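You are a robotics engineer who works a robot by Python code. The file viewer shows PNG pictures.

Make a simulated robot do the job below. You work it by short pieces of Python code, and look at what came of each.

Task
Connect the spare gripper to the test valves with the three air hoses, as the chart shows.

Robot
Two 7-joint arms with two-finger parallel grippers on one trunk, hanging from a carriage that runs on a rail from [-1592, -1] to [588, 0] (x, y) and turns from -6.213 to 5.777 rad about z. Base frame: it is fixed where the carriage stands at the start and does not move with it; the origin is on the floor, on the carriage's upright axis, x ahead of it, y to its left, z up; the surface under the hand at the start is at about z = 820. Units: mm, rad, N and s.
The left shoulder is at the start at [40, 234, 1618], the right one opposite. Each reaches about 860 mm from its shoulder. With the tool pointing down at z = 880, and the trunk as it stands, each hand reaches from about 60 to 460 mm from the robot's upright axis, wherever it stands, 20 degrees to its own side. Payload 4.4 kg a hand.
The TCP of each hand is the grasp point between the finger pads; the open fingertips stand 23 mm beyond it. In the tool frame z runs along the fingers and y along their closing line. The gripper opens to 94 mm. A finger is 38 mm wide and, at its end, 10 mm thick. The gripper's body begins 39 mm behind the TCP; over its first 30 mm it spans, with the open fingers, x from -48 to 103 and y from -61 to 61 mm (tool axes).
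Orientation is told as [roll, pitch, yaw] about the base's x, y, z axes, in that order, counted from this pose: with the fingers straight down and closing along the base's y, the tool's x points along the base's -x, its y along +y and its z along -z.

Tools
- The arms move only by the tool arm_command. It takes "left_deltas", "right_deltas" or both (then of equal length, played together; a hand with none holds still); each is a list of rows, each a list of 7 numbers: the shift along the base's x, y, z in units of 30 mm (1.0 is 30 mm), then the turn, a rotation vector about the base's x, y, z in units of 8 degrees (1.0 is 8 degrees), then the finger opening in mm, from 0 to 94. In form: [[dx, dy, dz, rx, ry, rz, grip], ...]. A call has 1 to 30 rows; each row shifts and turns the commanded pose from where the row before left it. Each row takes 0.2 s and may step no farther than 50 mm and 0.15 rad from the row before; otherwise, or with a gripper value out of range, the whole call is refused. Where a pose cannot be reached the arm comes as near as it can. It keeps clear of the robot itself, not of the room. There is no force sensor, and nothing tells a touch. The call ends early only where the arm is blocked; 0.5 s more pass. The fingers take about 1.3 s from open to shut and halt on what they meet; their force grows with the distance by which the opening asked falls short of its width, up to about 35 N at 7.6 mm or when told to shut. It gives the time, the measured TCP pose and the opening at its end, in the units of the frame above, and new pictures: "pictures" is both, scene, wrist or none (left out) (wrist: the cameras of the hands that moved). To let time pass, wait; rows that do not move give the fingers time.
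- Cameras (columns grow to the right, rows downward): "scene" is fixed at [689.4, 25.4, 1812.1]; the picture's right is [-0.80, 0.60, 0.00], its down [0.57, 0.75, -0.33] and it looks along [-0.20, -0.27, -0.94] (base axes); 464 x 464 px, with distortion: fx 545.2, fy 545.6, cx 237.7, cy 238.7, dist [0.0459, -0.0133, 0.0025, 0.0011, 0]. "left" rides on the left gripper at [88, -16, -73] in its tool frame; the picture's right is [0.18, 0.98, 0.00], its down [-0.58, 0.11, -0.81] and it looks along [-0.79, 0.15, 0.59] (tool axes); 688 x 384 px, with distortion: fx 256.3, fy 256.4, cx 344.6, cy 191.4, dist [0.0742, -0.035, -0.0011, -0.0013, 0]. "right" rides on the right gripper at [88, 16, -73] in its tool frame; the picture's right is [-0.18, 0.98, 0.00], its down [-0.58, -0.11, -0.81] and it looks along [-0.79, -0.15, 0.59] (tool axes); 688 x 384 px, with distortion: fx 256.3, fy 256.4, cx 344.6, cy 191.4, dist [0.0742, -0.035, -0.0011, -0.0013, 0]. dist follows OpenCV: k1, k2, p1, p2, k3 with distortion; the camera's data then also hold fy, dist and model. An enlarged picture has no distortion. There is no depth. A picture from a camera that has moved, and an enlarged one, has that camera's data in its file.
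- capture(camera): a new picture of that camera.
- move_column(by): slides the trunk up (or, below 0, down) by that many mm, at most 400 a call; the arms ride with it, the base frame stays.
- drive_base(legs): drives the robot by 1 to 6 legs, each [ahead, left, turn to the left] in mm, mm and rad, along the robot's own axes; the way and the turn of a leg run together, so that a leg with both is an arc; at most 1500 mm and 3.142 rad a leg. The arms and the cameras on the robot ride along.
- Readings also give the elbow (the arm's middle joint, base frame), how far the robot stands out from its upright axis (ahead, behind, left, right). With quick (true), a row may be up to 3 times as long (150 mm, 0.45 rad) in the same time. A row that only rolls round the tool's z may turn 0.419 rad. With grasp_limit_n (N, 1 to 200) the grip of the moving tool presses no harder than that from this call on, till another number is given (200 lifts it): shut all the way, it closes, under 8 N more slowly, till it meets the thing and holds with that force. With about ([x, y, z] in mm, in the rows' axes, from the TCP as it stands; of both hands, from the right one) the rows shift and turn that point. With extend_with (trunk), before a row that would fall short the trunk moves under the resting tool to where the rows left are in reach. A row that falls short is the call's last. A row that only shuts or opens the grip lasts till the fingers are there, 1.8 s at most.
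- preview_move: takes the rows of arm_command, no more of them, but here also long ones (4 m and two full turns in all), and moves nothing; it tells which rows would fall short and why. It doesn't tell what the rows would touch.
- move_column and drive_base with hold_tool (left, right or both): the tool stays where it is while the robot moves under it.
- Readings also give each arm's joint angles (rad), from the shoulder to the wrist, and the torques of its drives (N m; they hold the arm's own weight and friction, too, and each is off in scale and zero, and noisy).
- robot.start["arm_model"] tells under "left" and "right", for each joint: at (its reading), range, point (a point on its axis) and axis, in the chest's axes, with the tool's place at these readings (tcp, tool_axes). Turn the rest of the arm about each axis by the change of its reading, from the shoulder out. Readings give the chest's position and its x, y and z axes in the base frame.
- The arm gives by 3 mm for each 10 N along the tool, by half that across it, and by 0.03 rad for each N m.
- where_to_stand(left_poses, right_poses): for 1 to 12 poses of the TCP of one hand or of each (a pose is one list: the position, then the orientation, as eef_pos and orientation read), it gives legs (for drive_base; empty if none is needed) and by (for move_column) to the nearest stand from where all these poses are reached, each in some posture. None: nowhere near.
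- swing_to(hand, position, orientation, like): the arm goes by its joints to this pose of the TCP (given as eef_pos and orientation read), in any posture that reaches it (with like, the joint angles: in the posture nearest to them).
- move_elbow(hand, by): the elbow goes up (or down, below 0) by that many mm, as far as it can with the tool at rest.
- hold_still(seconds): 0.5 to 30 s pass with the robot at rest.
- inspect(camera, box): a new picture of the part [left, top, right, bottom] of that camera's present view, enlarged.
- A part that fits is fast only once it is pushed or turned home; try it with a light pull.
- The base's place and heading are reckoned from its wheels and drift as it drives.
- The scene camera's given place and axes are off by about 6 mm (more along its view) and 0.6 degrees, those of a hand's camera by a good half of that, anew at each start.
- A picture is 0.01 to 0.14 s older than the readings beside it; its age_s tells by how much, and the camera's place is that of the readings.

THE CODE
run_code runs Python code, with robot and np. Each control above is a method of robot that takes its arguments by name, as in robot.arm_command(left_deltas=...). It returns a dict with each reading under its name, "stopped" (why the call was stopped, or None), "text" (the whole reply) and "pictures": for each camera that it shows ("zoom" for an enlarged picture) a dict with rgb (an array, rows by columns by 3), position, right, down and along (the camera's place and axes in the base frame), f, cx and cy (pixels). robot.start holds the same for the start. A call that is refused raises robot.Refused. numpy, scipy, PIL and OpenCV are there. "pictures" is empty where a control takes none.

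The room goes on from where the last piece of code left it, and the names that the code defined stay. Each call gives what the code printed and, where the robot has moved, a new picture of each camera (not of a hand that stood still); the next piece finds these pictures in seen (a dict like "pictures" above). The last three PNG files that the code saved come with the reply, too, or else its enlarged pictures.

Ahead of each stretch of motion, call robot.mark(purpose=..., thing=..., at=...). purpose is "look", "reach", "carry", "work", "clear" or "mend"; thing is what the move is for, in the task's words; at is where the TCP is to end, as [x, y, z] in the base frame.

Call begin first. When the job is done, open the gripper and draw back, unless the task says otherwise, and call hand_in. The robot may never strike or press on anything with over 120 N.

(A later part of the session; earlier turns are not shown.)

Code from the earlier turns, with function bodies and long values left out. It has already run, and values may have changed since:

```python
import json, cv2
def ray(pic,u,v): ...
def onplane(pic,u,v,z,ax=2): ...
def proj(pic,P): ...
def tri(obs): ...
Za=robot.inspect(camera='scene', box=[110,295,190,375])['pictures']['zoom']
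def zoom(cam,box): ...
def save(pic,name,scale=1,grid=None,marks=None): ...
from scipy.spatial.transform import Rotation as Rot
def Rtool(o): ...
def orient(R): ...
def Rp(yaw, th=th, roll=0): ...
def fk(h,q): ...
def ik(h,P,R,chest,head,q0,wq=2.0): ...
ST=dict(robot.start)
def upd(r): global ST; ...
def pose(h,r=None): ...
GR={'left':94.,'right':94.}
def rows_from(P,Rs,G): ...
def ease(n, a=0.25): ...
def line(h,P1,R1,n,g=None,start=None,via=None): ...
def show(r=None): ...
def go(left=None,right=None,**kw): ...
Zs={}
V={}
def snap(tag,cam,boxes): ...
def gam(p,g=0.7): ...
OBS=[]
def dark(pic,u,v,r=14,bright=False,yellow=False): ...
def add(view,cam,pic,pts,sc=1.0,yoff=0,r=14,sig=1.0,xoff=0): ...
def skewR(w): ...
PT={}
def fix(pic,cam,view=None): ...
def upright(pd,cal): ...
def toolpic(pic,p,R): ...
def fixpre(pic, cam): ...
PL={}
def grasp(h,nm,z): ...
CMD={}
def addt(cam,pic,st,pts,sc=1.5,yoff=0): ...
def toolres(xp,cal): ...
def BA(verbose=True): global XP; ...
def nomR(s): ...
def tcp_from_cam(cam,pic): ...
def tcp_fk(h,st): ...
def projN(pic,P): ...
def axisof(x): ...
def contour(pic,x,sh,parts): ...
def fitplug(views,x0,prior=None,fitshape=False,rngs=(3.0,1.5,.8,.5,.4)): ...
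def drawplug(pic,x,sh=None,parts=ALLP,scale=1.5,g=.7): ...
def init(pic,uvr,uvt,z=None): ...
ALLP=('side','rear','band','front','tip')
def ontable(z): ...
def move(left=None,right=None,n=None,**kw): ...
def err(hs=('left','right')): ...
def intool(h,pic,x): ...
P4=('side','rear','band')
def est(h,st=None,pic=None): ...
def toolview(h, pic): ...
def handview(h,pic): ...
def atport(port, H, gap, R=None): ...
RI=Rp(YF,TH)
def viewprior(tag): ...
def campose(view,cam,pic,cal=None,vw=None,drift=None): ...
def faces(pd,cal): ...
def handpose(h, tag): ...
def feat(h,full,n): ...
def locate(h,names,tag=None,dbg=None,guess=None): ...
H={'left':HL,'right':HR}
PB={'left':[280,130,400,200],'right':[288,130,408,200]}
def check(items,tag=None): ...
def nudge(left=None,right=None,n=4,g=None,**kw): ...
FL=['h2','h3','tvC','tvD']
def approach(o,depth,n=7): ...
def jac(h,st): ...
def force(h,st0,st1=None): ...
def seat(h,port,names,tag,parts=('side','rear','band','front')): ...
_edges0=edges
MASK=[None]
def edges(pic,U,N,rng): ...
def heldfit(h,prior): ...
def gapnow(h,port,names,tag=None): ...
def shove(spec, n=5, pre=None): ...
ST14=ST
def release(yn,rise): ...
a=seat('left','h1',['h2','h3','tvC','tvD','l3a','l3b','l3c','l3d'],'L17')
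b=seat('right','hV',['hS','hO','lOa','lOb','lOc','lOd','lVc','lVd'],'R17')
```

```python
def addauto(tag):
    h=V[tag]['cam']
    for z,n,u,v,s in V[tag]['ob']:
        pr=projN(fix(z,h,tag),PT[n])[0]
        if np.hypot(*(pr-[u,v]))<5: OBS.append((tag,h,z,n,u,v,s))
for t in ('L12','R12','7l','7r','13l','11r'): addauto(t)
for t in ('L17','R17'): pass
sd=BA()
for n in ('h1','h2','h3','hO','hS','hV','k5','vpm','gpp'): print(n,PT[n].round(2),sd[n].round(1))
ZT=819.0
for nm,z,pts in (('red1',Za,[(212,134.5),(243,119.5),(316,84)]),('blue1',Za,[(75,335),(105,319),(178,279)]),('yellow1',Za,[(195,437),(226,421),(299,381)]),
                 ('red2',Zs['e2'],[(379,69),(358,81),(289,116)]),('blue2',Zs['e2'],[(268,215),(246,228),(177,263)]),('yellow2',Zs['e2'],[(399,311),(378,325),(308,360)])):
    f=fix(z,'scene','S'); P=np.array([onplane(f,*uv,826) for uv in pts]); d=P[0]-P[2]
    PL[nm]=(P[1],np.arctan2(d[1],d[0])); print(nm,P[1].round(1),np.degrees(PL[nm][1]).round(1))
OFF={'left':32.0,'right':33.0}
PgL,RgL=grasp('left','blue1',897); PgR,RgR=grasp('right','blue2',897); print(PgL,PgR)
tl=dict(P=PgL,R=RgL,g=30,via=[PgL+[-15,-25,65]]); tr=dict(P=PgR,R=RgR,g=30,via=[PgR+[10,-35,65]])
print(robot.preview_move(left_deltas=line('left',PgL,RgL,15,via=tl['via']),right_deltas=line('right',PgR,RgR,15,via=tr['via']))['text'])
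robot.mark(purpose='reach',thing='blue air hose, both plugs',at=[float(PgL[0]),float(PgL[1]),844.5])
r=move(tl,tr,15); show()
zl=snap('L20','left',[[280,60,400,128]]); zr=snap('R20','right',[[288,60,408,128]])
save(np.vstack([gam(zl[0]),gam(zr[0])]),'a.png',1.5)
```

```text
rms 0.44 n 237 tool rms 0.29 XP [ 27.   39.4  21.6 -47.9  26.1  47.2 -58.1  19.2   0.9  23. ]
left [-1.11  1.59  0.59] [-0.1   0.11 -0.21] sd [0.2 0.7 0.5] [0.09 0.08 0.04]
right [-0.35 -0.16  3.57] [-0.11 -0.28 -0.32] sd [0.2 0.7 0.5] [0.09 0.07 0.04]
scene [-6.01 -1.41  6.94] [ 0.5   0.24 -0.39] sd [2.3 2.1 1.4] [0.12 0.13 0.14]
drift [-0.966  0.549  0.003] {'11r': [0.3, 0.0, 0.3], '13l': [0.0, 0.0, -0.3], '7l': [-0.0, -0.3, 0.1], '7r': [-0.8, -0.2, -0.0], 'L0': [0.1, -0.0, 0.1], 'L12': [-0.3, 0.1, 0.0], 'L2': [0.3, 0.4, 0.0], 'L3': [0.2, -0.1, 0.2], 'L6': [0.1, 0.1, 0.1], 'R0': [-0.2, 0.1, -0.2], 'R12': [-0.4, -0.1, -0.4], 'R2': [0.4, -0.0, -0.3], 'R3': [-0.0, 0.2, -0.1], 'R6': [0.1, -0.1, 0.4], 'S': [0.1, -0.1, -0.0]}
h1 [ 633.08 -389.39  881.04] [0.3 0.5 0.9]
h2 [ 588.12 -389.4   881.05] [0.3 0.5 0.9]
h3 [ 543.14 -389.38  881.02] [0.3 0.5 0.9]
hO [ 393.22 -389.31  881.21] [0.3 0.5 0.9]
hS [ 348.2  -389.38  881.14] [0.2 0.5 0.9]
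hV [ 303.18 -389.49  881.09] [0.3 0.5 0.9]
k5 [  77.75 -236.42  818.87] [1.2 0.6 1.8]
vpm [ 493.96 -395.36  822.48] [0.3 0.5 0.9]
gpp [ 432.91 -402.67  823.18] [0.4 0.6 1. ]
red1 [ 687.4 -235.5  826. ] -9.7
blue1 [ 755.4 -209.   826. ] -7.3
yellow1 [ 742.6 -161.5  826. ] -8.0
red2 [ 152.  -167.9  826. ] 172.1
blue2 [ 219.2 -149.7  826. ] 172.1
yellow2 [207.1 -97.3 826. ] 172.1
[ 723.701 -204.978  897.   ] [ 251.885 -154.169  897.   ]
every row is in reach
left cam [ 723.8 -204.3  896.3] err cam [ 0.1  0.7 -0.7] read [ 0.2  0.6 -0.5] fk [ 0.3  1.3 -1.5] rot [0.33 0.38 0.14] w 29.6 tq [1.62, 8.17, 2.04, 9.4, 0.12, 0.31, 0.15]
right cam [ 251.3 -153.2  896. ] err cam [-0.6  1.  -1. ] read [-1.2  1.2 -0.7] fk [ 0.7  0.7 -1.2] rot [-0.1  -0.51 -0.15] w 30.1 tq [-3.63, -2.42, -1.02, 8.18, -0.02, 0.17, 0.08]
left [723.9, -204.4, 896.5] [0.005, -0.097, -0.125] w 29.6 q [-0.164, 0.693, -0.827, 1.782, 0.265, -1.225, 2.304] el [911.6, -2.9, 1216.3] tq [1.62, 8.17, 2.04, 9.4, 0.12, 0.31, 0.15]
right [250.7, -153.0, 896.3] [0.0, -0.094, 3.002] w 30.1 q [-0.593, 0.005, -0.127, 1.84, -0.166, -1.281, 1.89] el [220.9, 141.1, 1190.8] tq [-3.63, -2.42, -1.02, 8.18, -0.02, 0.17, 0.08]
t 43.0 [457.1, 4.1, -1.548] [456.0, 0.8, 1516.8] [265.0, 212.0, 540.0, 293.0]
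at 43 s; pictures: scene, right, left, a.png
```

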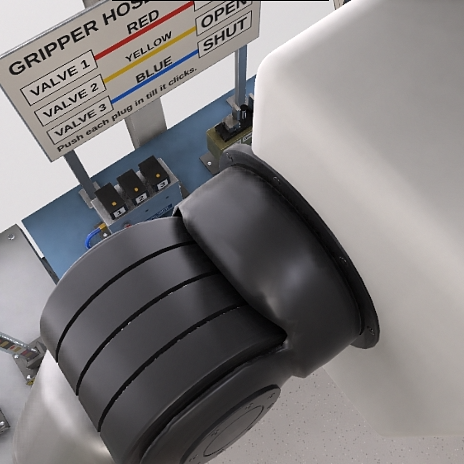

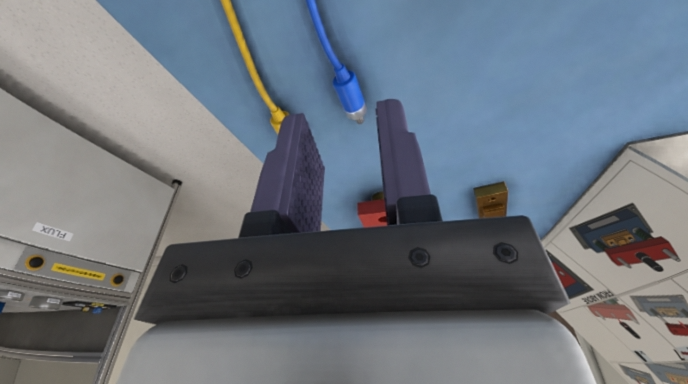

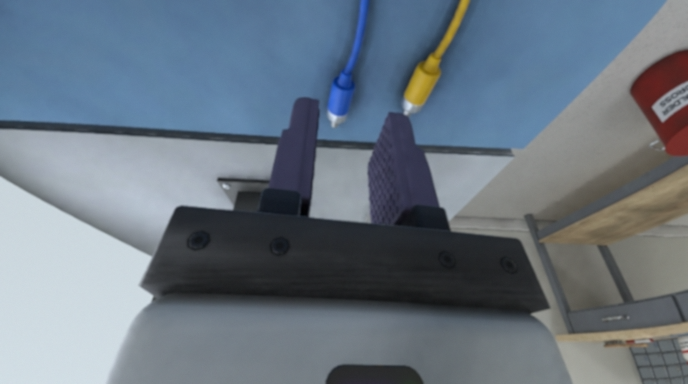

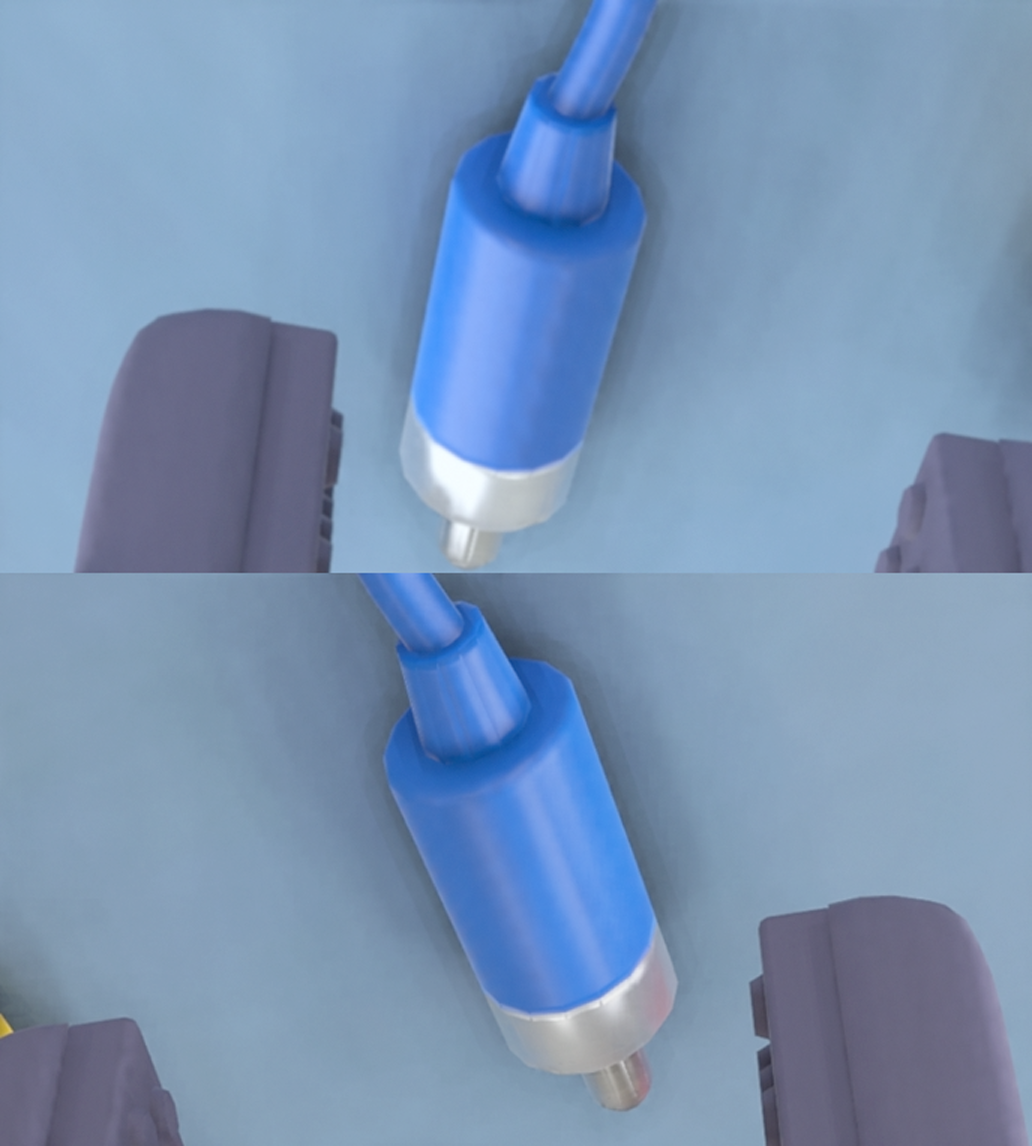

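```python
def findplug(h,tag,nm,uvr,uvt):
    viewprior(tag); f=fix(V[tag]['z'][0],h,tag)
    x,_,e=fitplug([(f,ALLP)],init(f,uvr,uvt,ZT+7),lambda z:[(z[2]-ZT-7)/.5,(z[4]+.009)/.01],rngs=(1.5,1,.6,.4))
    print(nm,x[:3].round(1),np.degrees(x[3:]).round(1),round(e,2)); PL[nm]=(x[:3],x[3]); return drawplug(f,x)
a=findplug('left','L20','blue1',(552,196),(470,566)); b=findplug('right','R20','blue2',(480,732-573),(622,1106-573))
save(np.vstack([a,b]),'b.png')
def descend(n1,n2,tl,tr,z=844.8):
    PgL,RgL=grasp('left',n1,z); PgR,RgR=grasp('right',n2,z); print(PgL,PgR)
    assert np.linalg.norm((PgL-est('left')[0])[:2])<12 and np.linalg.norm((PgR-est('right')[0])[:2])<12
    r=move(dict(P=PgL,R=RgL,g=24,via=[PgL+[0,0,25]]),dict(P=PgR,R=RgR,g=24,via=[PgR+[0,0,25]]),6)
    zl=snap(tl,'left',[PB['left']]); zr=snap(tr,'right',[PB['right']]); ims=[]
    for h,z,tag in (('left',zl[0],tl),('right',zr[0],tr)):
        hv=handview(h,z); zz=ZT+7-est(h)[0][2]
        x,_,e=fitplug([(hv,P4)],[OFF[h],0,zz,0,-.009],lambda q:[(q[4]+.009)/0.01,(q[2]-zz)/0.6],rngs=(2.5,1.5,1,.6,.4)); print(h,'in hand',x[:3].round(2),np.degrees(x[3:]).round(1),round(e,2),'expected z',round(zz,1))
        H[h][:]=x; ims.append(drawplug(hv,x))
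    save(np.vstack(ims),'a.png')
descend('blue1','blue2','L21','R21')
```

```text
len 36.763388279238484
blue1 [ 755.5 -209.7  826.2] [-8. -1.] 0.45
len 36.14557062926934
blue2 [ 223.9 -151.9  825.8] [180.5  -1.6] 0.54
[ 723.862 -205.241  844.8  ] [ 256.856 -151.583  844.8  ]
left cam [ 724.  -205.5  845.9] err cam [ 0.1 -0.2  1.1] read [-0.2 -0.7  1. ] fk [ 1.  -0.7  0.3] rot [ 0.13 -0.04 -0.01] w 24.6 tq [2.07, 7.21, 2.19, 8.29, 0.06, 0.37, 0.18]
right cam [ 256.8 -153.2  845.1] err cam [-0.  -1.6  0.3] read [-0.5 -1.6  0.7] fk [ 1.1 -0.6 -0.1] rot [-0.05  0.43  0.19] w 23.9 tq [-3.16, -0.98, -0.79, 7.97, 0.02, 0.14, -0.01]
left in hand [ 31.28   0.23 -19.06] [-0.  -0.8] 0.53 expected z -19.9
right in hand [ 33.39  -1.19 -19.2 ] [ 0.2 -0.5] 0.48 expected z -19.1
at 45 s; pictures: scene, right, left, b.png, a.png
```

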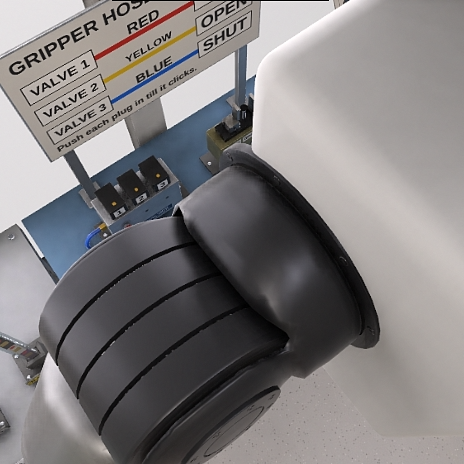

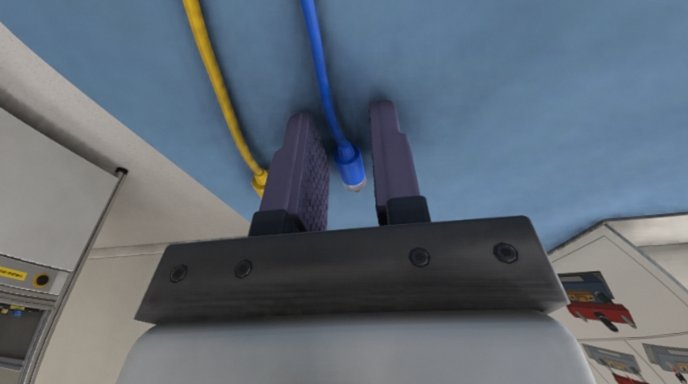

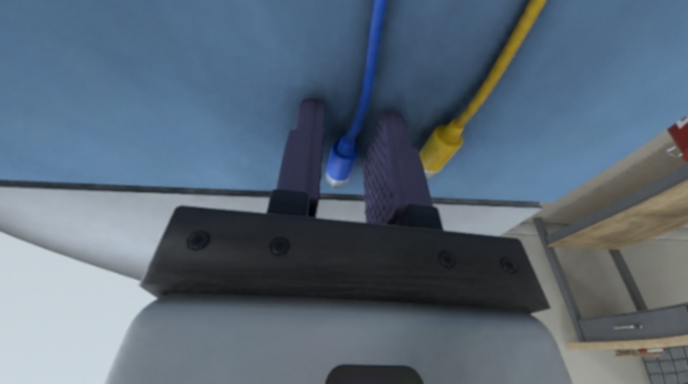

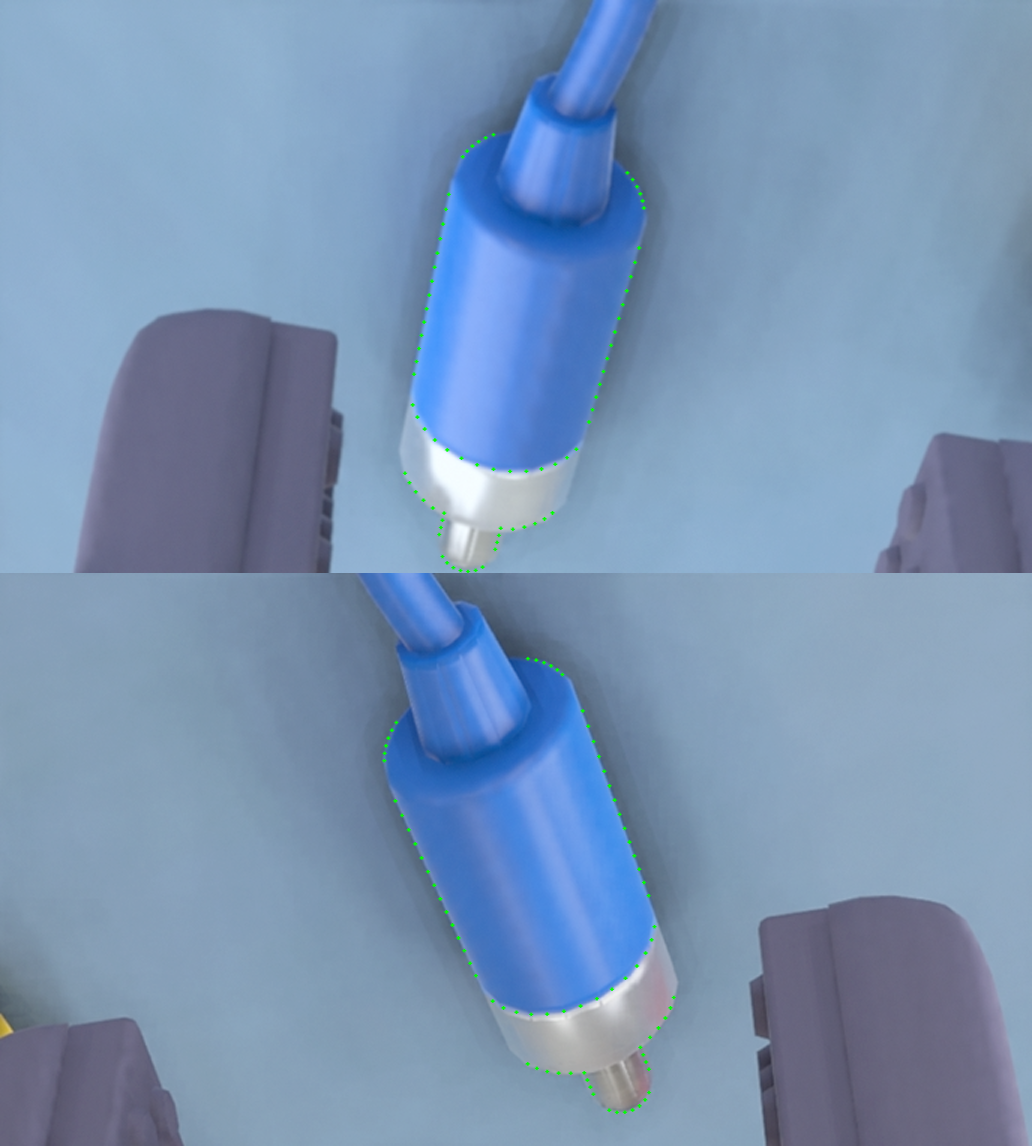

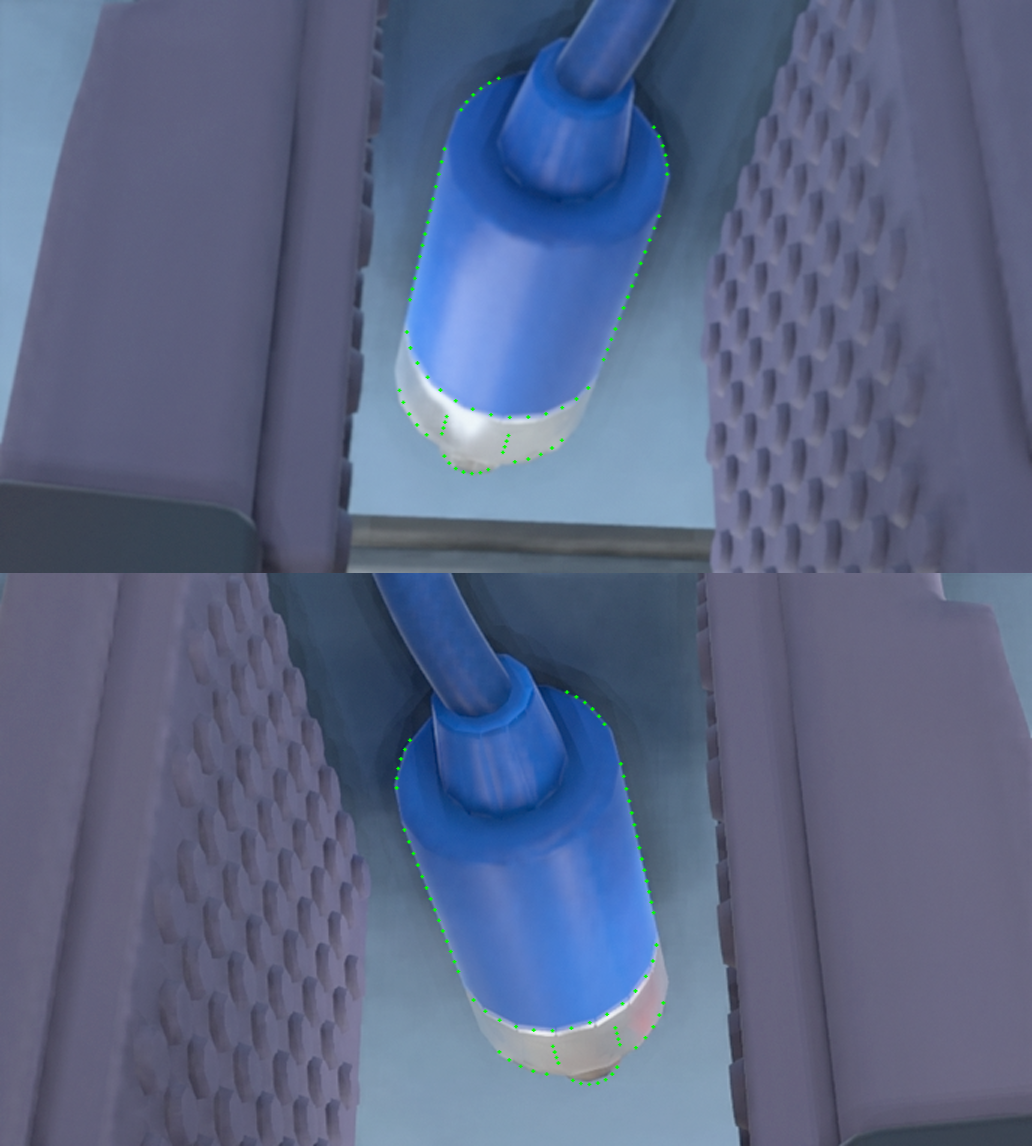

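```python
def shut(dz,lat=(0,0)):
    rows={}
    for h,d,l in zip(('left','right'),dz,lat):
        v=CMD[h][1]@np.array([0,l,0])+[0,0,d]
        rows[h]=[[*map(float,v/30),0,0,0,GR[h]],[0,0,0,0,0,0,0.]]; CMD[h]=(CMD[h][0]+v,CMD[h][1]); H[h][2]-=d; H[h][1]=0; H[h][3]=0
    go(rows['left'],rows['right']); err(); held()
def held(update=True):
    ims=[]
    for h in ('left','right'):
        h0=H[h].copy()
        x,e,hv=heldfit(h,lambda q:[(q[0]-h0[0])/.15,q[1]/.15,(q[2]-h0[2])/.3,q[3]/.005,(q[4]-h0[4])/.006]); print(h,'held',x[:3].round(2),np.degrees(x[3:]).round(1),round(e,2),'was',h0[:3].round(2))
        if update: H[h][:]=x
        ims.append(drawplug(hv,x))
    save(np.vstack(ims),'a.png')
shut((-.7,-.7),(0,-.8))
```

```text
left cam [ 723.3 -205.3  844.7] err cam [-0.6 -0.1  0.6] read [-1.  -0.5  0. ] fk [-0.   0.5  0.1] rot [-0.15 -0.35 -0.05] w 12.4 tq [2.41, 7.42, 2.39, 8.16, 0.03, 0.36, 0.15]
right cam [ 256.6 -152.2  844.6] err cam [-0.2 -1.4  0.5] read [-0.4 -1.6  1. ] fk [ 0.8 -0.2  0.1] rot [0.   0.43 0.22] w 12.2 tq [-3.25, -1.35, -1.26, 7.6, -0.04, 0.06, 0.01]
left held [ 31.24  -0.   -18.68] [ 0.2 -0.8] 0.44 was [ 31.28   0.   -18.36]
right held [ 33.43   0.04 -18.35] [-0.3 -0.6] 0.51 was [ 33.39   0.   -18.5 ]
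at 47 s; pictures: scene, right, left, a.png
```

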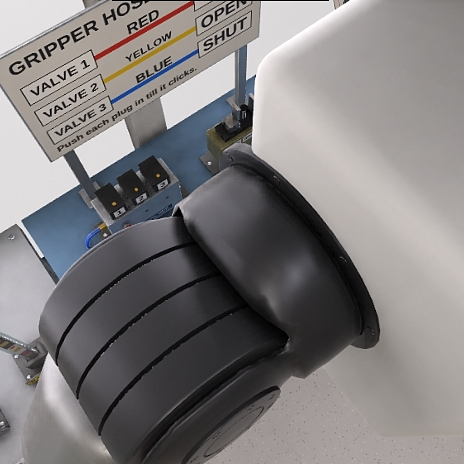

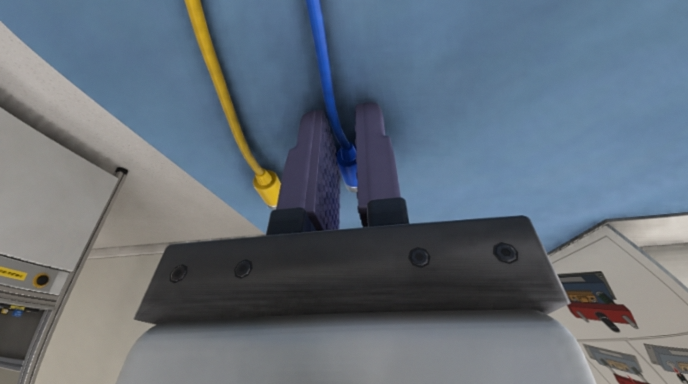

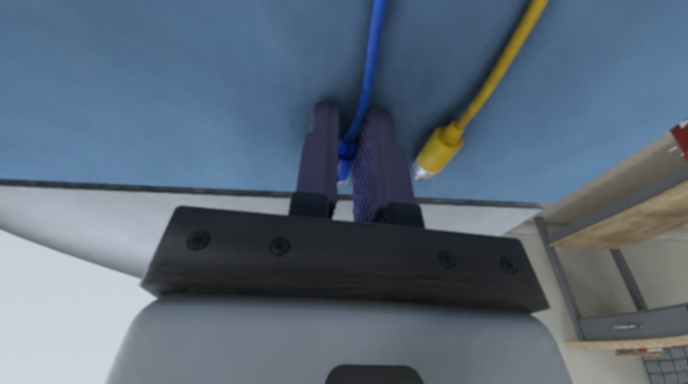

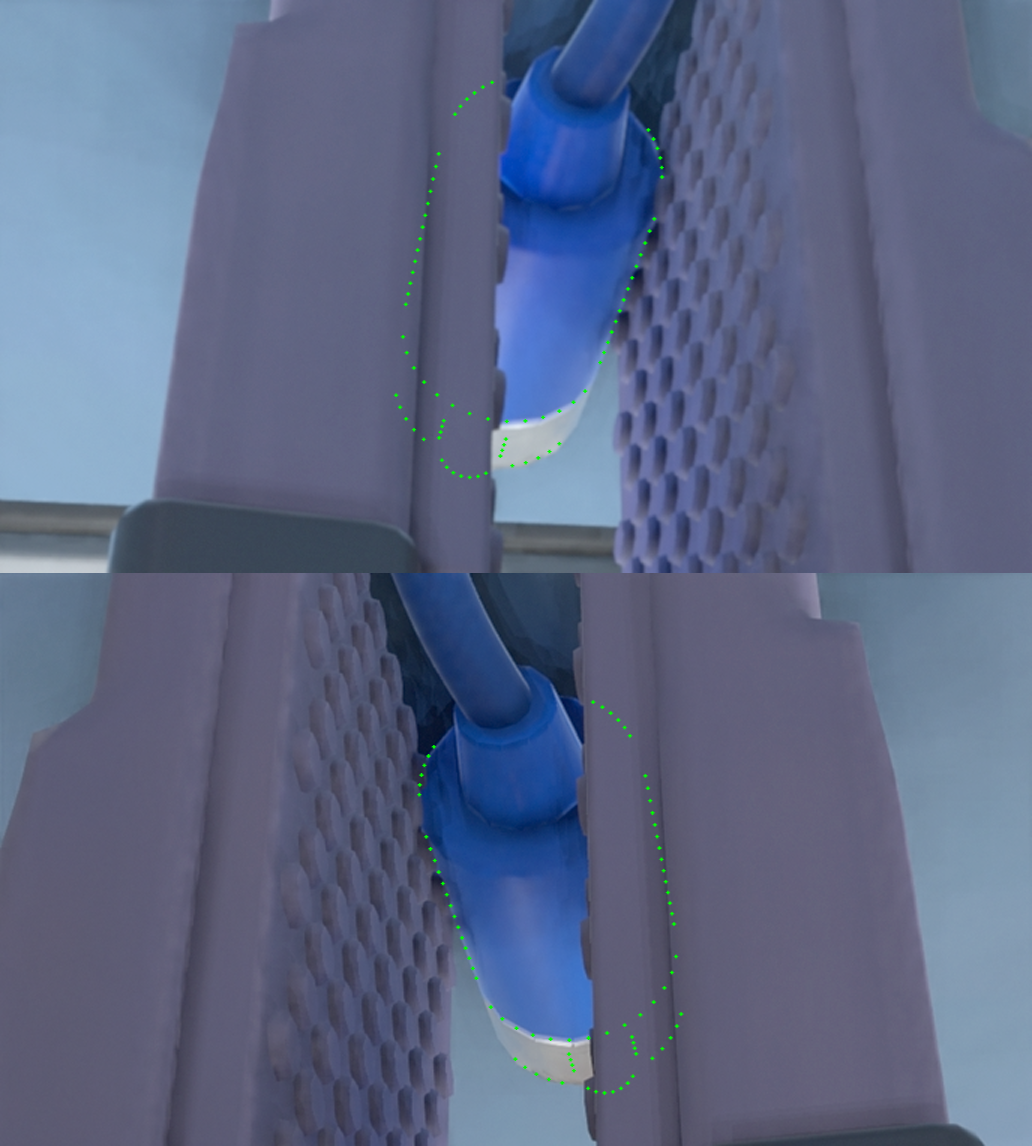

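```python
HM={}
m=np.zeros((384,688),np.uint8)
cv2.fillPoly(m,[np.array([(316,99),(390,107),(426,205),(426,227),(522,236),(552,308),(590,384),(104,384),(138,286),(176,204),(288,212),(290,192)])],1); HM['left']=m
m=np.zeros((384,688),np.uint8)
cv2.fillPoly(m,[np.array([(302,108),(381,100),(410,198),(411,221),(528,213),(570,304),(595,384),(115,384),(133,320),(164,243),(266,233),(269,208)])],1); HM['right']=m
for h in HM: HM[h]=cv2.dilate(HM[h],np.ones((13,13),np.uint8))
GOOD=['h1','h2','h3','hO','hS','hV','tvA','tvB','tvC','tvD','lOa','lOb','lOc','lOd','lSa','lSb','lSc','lSd','lVa','lVb','lVc','lVd','l1a','l1b','l1c','l1d','l2a','l2b','l2c','l2d','l3a','l3b','l3c','l3d']
USED={'h1','hV'}
def visible(h,nmax=8):
    f=fix(robot.capture(camera=h)['pictures'][h],h); out=[]
    for n in GOOD:
        if n in USED: continue
        X=PT[n]-f['position']
        if X@f['along']<30 or abs(X@f['right'])/(X@f['along'])>1.3: continue
        u,v=proj(f,PT[n])
        if 10<u<678 and 10<v<374 and not HM[h][int(v),int(u)]: out.append((np.linalg.norm(X)*(0.7 if n[0]=='h' else 1),n))
    return [n for _,n in sorted(out)[:nmax]]
def carry(pl,pr,thing,lift=75,n=18):
    TL=atport(pl,H['left'],15); TR=atport(pr,H['right'],15); sL=est('left'); sR=est('right')
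    tl=dict(P=TL,R=RI,start=sL,via=[sL[0]+[-5,0,lift+20],TL+[5,60,35]]); tr=dict(P=TR,R=RI,start=sR,via=[sR[0]+[5,0,lift+20],TR+[-5,60,35]])
    lr=line('left',TL,RI,n,start=sL,via=tl['via']); rr=line('right',TR,RI,n,start=sR,via=tr['via'])
    t=robot.preview_move(left_deltas=lr,right_deltas=rr)['text']; print(t); assert 'every row' in t
    robot.mark(purpose='carry',thing=thing,at=[float(x) for x in TL])
    move(tl,tr,n); show()
carry('h3','hS','blue air hose to valve 3 and SHUT')
FL=visible('left');FR=visible('right');print(FL,FR)
o=check([('left','h3',FL),('right','hS',FR)],'23')
```

```text
every row is in reach
left cam [ 542.4 -332.9  900. ] err cam [-0.7 -0.8  0.2] read [-0.1 -1.3  0.4] fk [ 0.6  0.1 -0.1] rot [ 0.24  0.02 -0.21] w 12.4 tq [9.06, 0.82, 3.66, 9.58, 0.01, 0.39, 0.27]
right cam [ 348.3 -329.6  898.9] err cam [ 0.1  0.3 -0.7] read [ 0.6  0.2 -0.6] fk [ 0.8  0.3 -1.2] rot [-0.02  0.17 -0.37] w 12.2 tq [7.36, -1.33, 1.12, 9.21, 0.04, 0.09, 0.07]
left [543.0, -333.4, 900.3] [0.0, -0.102, -1.574] w 12.4 q [0.382, 0.391, -1.318, 1.499, 0.398, -1.213, 1.154] el [806.0, -171.5, 1190.5] tq [9.06, 0.82, 3.66, 9.58, 0.01, 0.39, 0.27]
right [348.8, -329.8, 899.0] [-0.003, -0.105, -1.577] w 12.2 q [0.003, 0.251, -0.709, 1.546, 0.122, -1.311, 0.73] el [148.3, -73.7, 1149.8] tq [7.36, -1.33, 1.12, 9.21, 0.04, 0.09, 0.07]
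t 50.8 [457.1, 4.1, -1.548] [456.1, 0.8, 1517.1] [379.0, 94.0, 425.0, 386.0]
['hO', 'lOb', 'lOa', 'tvB', 'tvA'] ['hO', 'tvC', 'tvD']
left loc res [-0.4 -0.2  1.1  0.7 -0.3  0.3 -0.4 -0.8  0.  -0.1] shift [-0.52 -0.35  0.48] sd [0.25 0.16 0.17]
  left tcp [ 541.91 -333.35  900.64] cmd [ 543.09 -332.14  899.86] tip-port [-1.36 13.87  0.6 ] axis [ 0.001 -1.    -0.018] w 12.4 tq [9.06, 0.82, 3.66, 9.58, 0.01, 0.39, 0.27]
right loc res [ 0.1  0.1 -1.2 -0.2  1.2  0.4] shift [ 0.09 -0.84  0.65] sd [0.19 0.29 0.22]
  right tcp [ 348.43 -330.49  899.54] cmd [ 348.21 -329.95  899.6 ] tip-port [-0.13 14.45 -0.03] axis [-0.011 -1.    -0.01 ] w 12.2 tq [7.36, -1.33, 1.12, 9.21, 0.04, 0.09, 0.07]
at 51 s; pictures: scene, right, left, a.png
```

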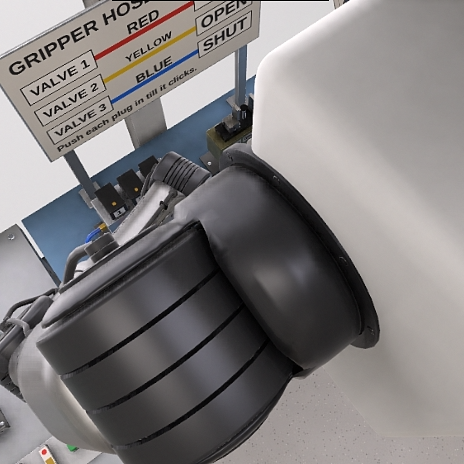

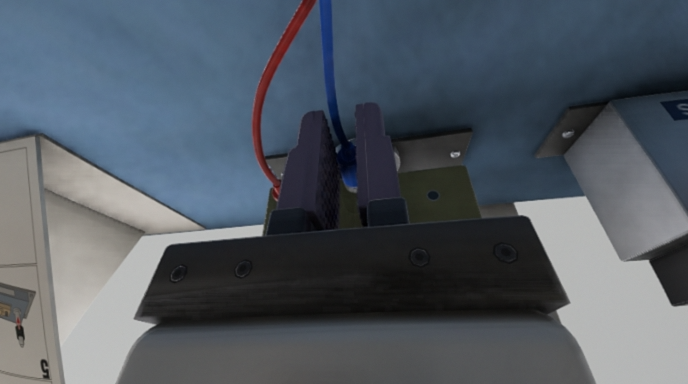

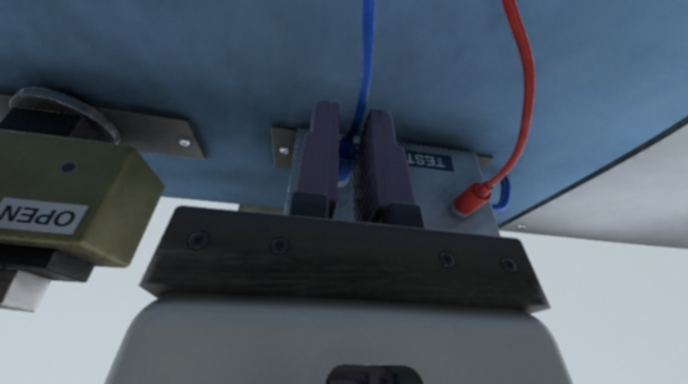

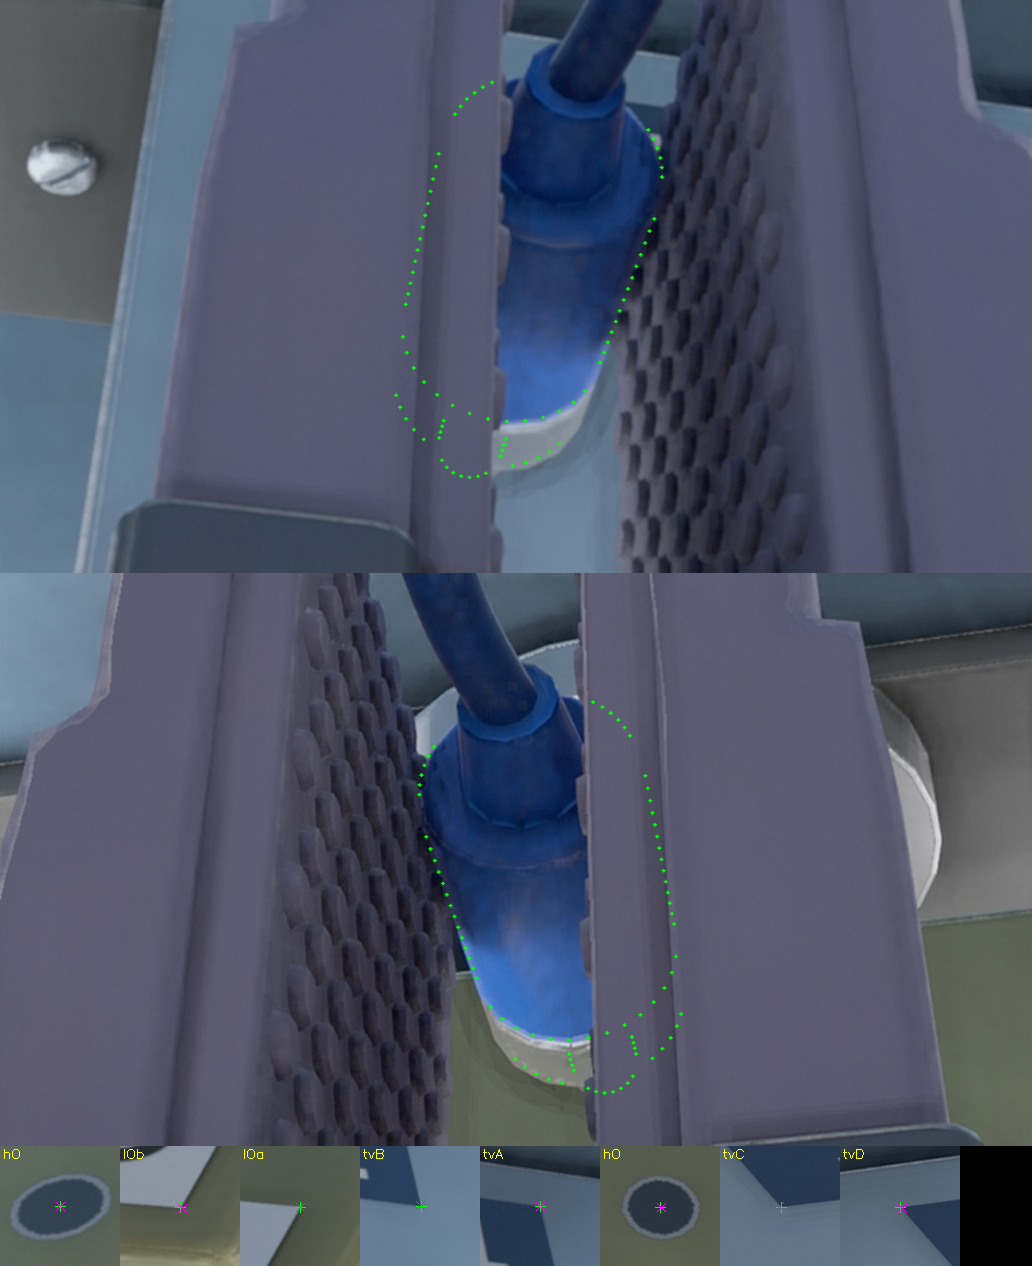

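```python
a=seat('left','h1',FL,'L23s'); save(a,'b.png')
for h in o: o[h][2]-=0.3
robot.mark(purpose='work',thing='push blue air hose plugs into valve 3 and SHUT',at=[543,-358,899.7])
r=approach(o,5,6)
FL=visible('left');FR=visible('right');print(FL,FR)
o=check([('left','h3',FL),('right','hS',FR)],'24'); print([force(h,V['23l']['st']) for h in ('left','right')])
```

```text
left loc res [-0.4 -0.2  1.2  0.7 -0.3  0.3 -0.4 -0.8  0.  -0. ] shift [-0.52 -0.35  0.49] sd [0.25 0.16 0.17]
h1 collar-port [ 0.35  0.55 -0.08] [-88.6   0.2] 0.55
['hO', 'lOb', 'lOa', 'tvB', 'tvA'] ['hO', 'tvD']
left loc res [-0.5 -0.6  1.5  0.8 -0.4  0.4 -0.6 -0.6  0.1  0.2] shift [-0.85 -0.19  0.02] sd [0.24 0.15 0.16]
  left tcp [ 543.04 -349.25  899.66] cmd [ 544.45 -351.01  899.56] tip-port [-0.24 -2.02 -0.38] axis [ 0.    -1.    -0.018] w 12.4 tq [10.81, 1.83, 4.79, 7.88, -0.36, 0.35, 0.25]
right loc res [-0.1 -0.2  0.1  0.5] shift [-0.18 -0.31  0.01] sd [0.17 0.29 0.22]
  right tcp [ 348.3  -347.15  900.72] cmd [ 348.35 -349.41  899.93] tip-port [-0.11 -2.13  0.96] axis [-0.009 -1.    -0.014] w 12.7 tq [10.47, -0.33, 2.35, 8.63, -0.55, 0.47, 0.16]
[array([ 0.9, -4.2, -3.2]), array([-0.9, -5.8, -2.9])]
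at 52 s; pictures: scene, right, left, b.png, a.png
```

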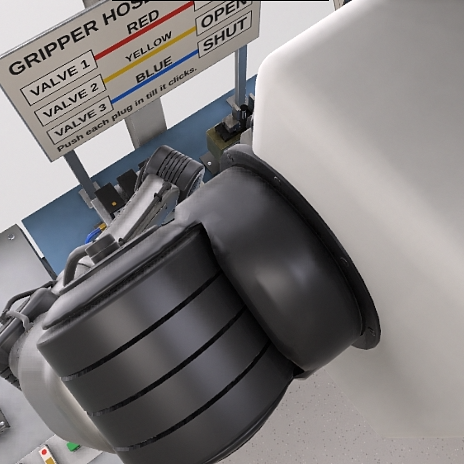

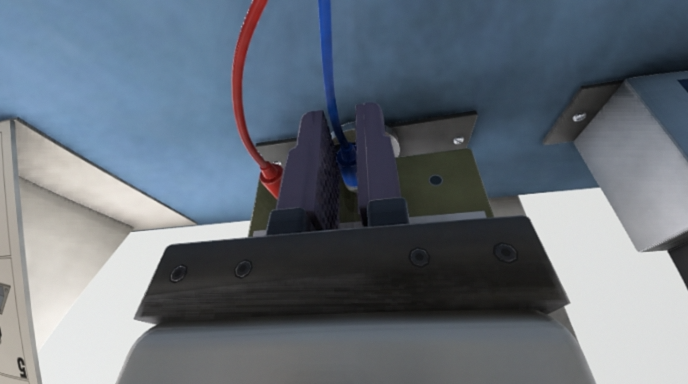

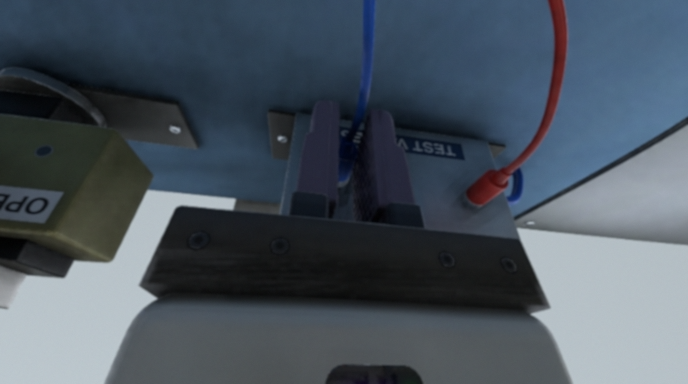

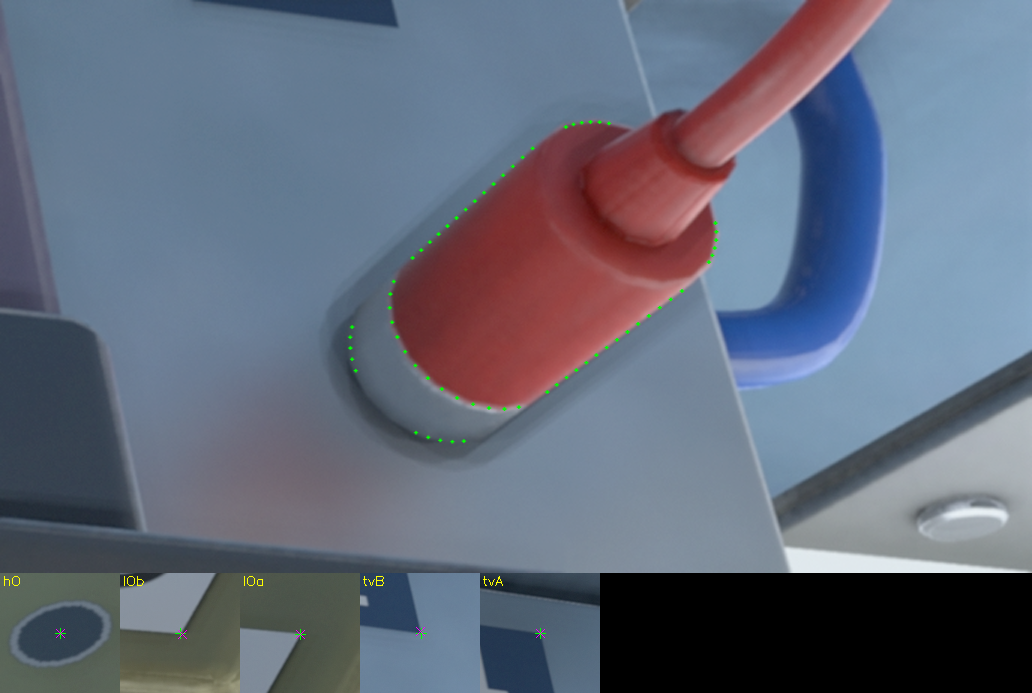

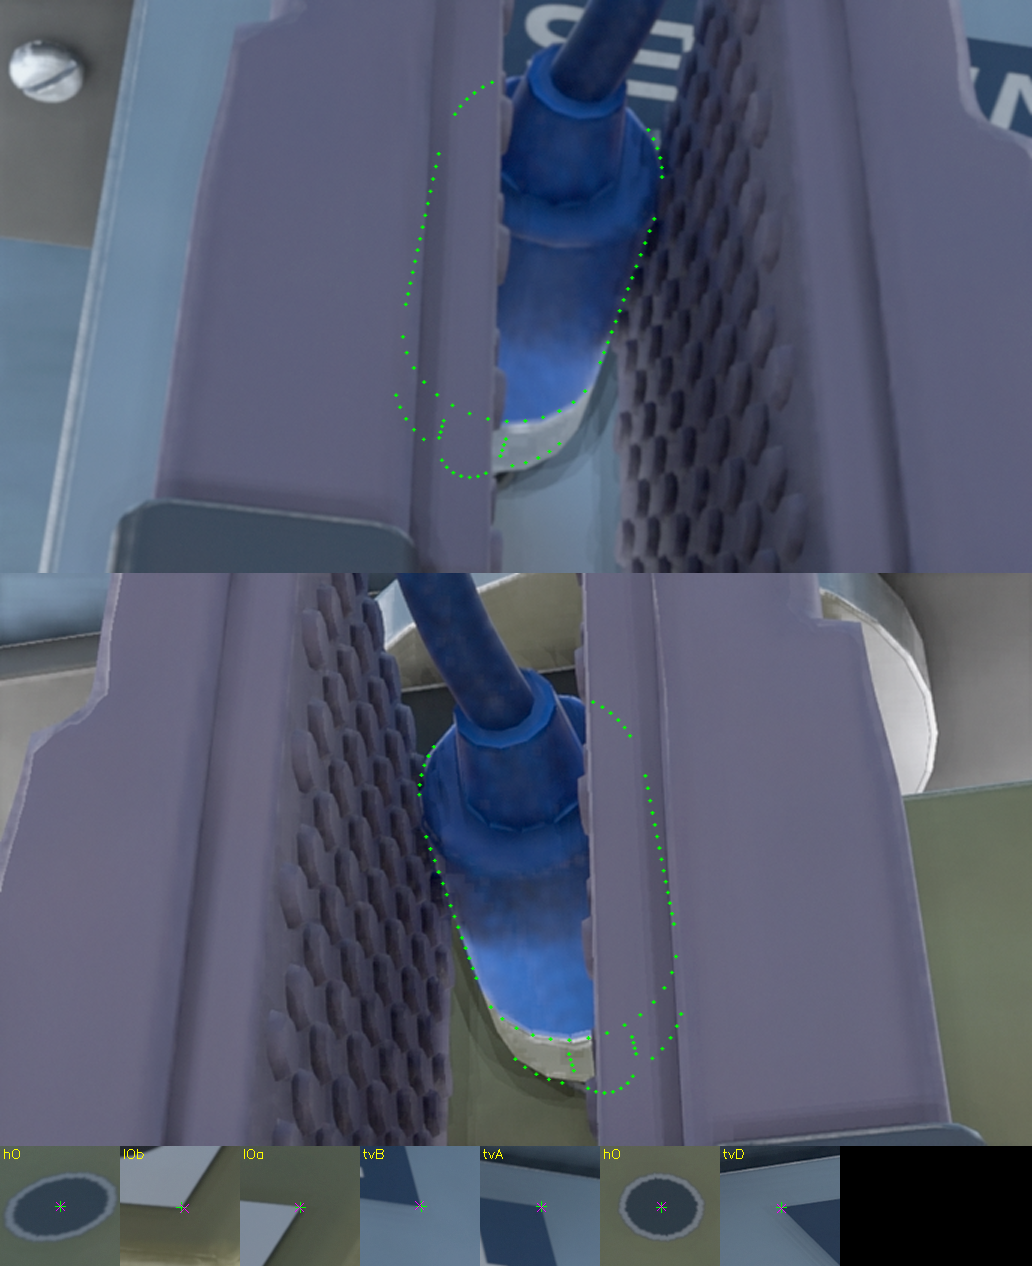

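```python
print(est('right')[0],est('left')[0]); err()
z1=zoom('right',[400,105,520,200]); z2=zoom('right',[535,65,688,160])
ims=[]
for z in (z1,z2):
    f=fix(z,'right','24r'); im=cv2.resize(gam(z).astype(np.uint8),None,fx=1.5,fy=1.5,interpolation=cv2.INTER_CUBIC)
    for n in ('sg1','gpp','gbfp','hO','sv2','vpm','vpb','vbfm','gpb','tvD'):
        u=(projN(f,PT[n])[0]+.5)*1.5-.5; cv2.drawMarker(im,(int(round(u[0])),int(round(u[1]))),(0,255,0),cv2.MARKER_CROSS,11,1)
    ims.append(im)
save(np.vstack(ims),'a.png')
```

```text
[ 348.479 -346.838  900.706] [ 543.91  -348.973  899.523]
left cam [ 543.9 -349.   899.5] err cam [-0.5  2.  -0. ] read [ 0.3  2.8 -0.5] fk [-0.8  2.1  0.3] rot [ 0.24  0.06 -0.19] w 12.4 tq [10.81, 1.83, 4.79, 7.88, -0.36, 0.35, 0.25]
right cam [ 348.5 -346.8  900.7] err cam [0.1 2.6 0.8] read [0.7 2.1 0.6] fk [-0.4  3.   0.5] rot [ 0.21  0.01 -0.24] w 12.7 tq [10.47, -0.33, 2.35, 8.63, -0.55, 0.47, 0.16]
at 52 s; pictures: a.png
```

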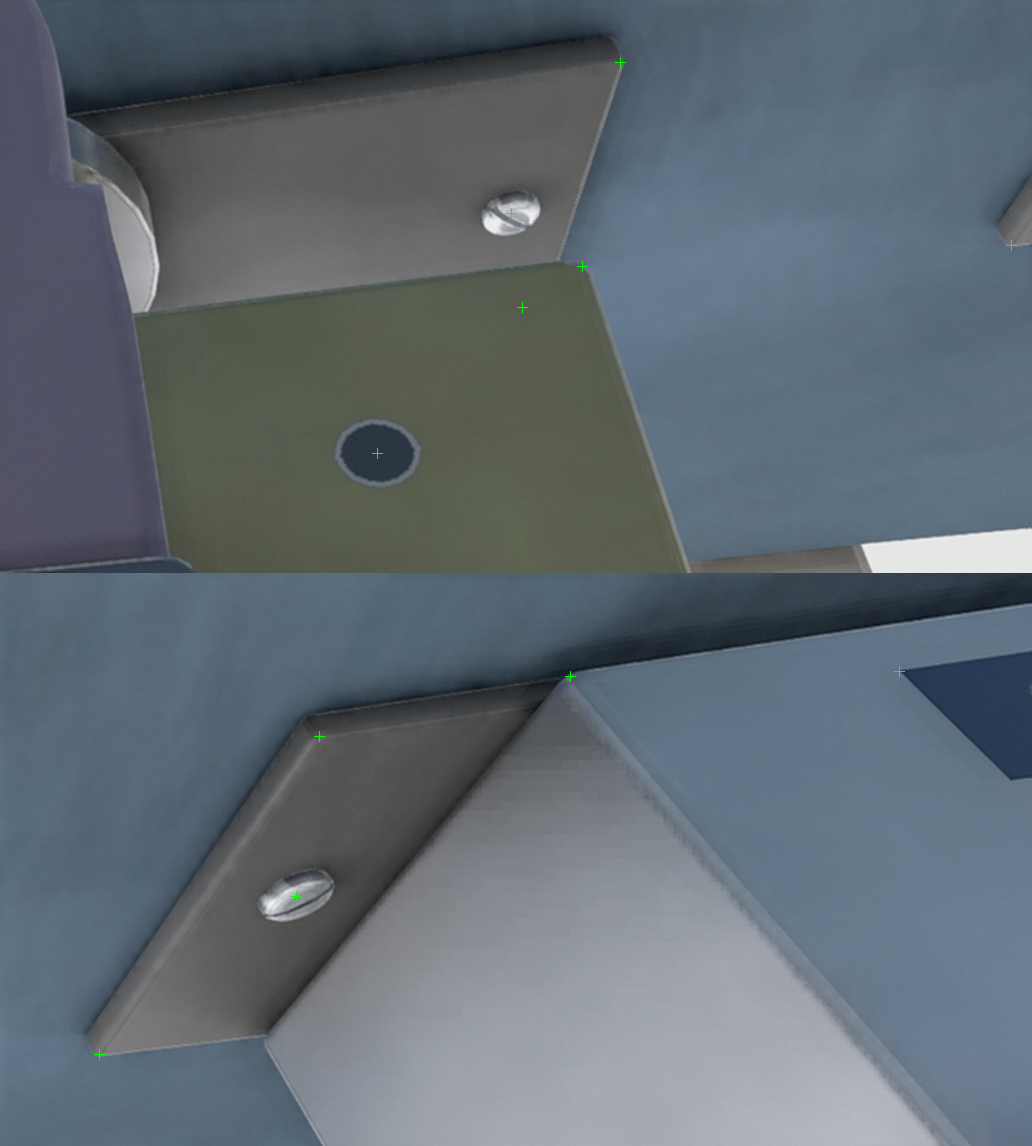

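```python
r=shove({'left':(0.2,-14,2.0,-0.016),'right':(0.1,-14,0.7,-0.014)},5)
FL=visible('left');FR=visible('right');print(FL,FR)
o=check([('left','h3',FL),('right','hS',FR)],'25'); print([force(h,V['23l']['st']) for h in ('left','right')])
```

```text
['hO', 'lOb', 'lOa', 'tvB', 'tvA'] ['hO', 'lOa', 'lVd']
left loc res [-0.4 -0.6  1.5  0.6 -0.5  0.2 -0.6 -0.6  0.4  0.3] shift [-0.41  0.52 -0.59] sd [0.24 0.14 0.15]
  left tcp [ 543.25 -357.08  899.58] cmd [ 544.65 -365.01  901.56] tip-port [-0.23 -9.97 -0.21] axis [-0.003 -1.    -0.012] w 12.4 tq [15.85, 1.52, 7.12, 7.57, -1.29, 1.19, 0.15]
right loc res [-1.6 -1.4  0.5  0.4  4.   2.1] shift [-0.41 -0.87 -0.7 ] sd [0.21 0.41 0.26]
  right tcp [ 348.83 -356.32  899.08] cmd [ 348.45 -363.41  900.63] tip-port [  0.52 -11.34  -0.58] axis [-0.006 -1.    -0.012] w 12.7 tq [17.16, -0.77, 3.68, 7.83, -1.33, 1.82, 0.03]
[array([ -0.5, -12.7,  -4.6]), array([  1.7, -19.1, -10.9])]
at 54 s; pictures: scene, right, left, a.png
```

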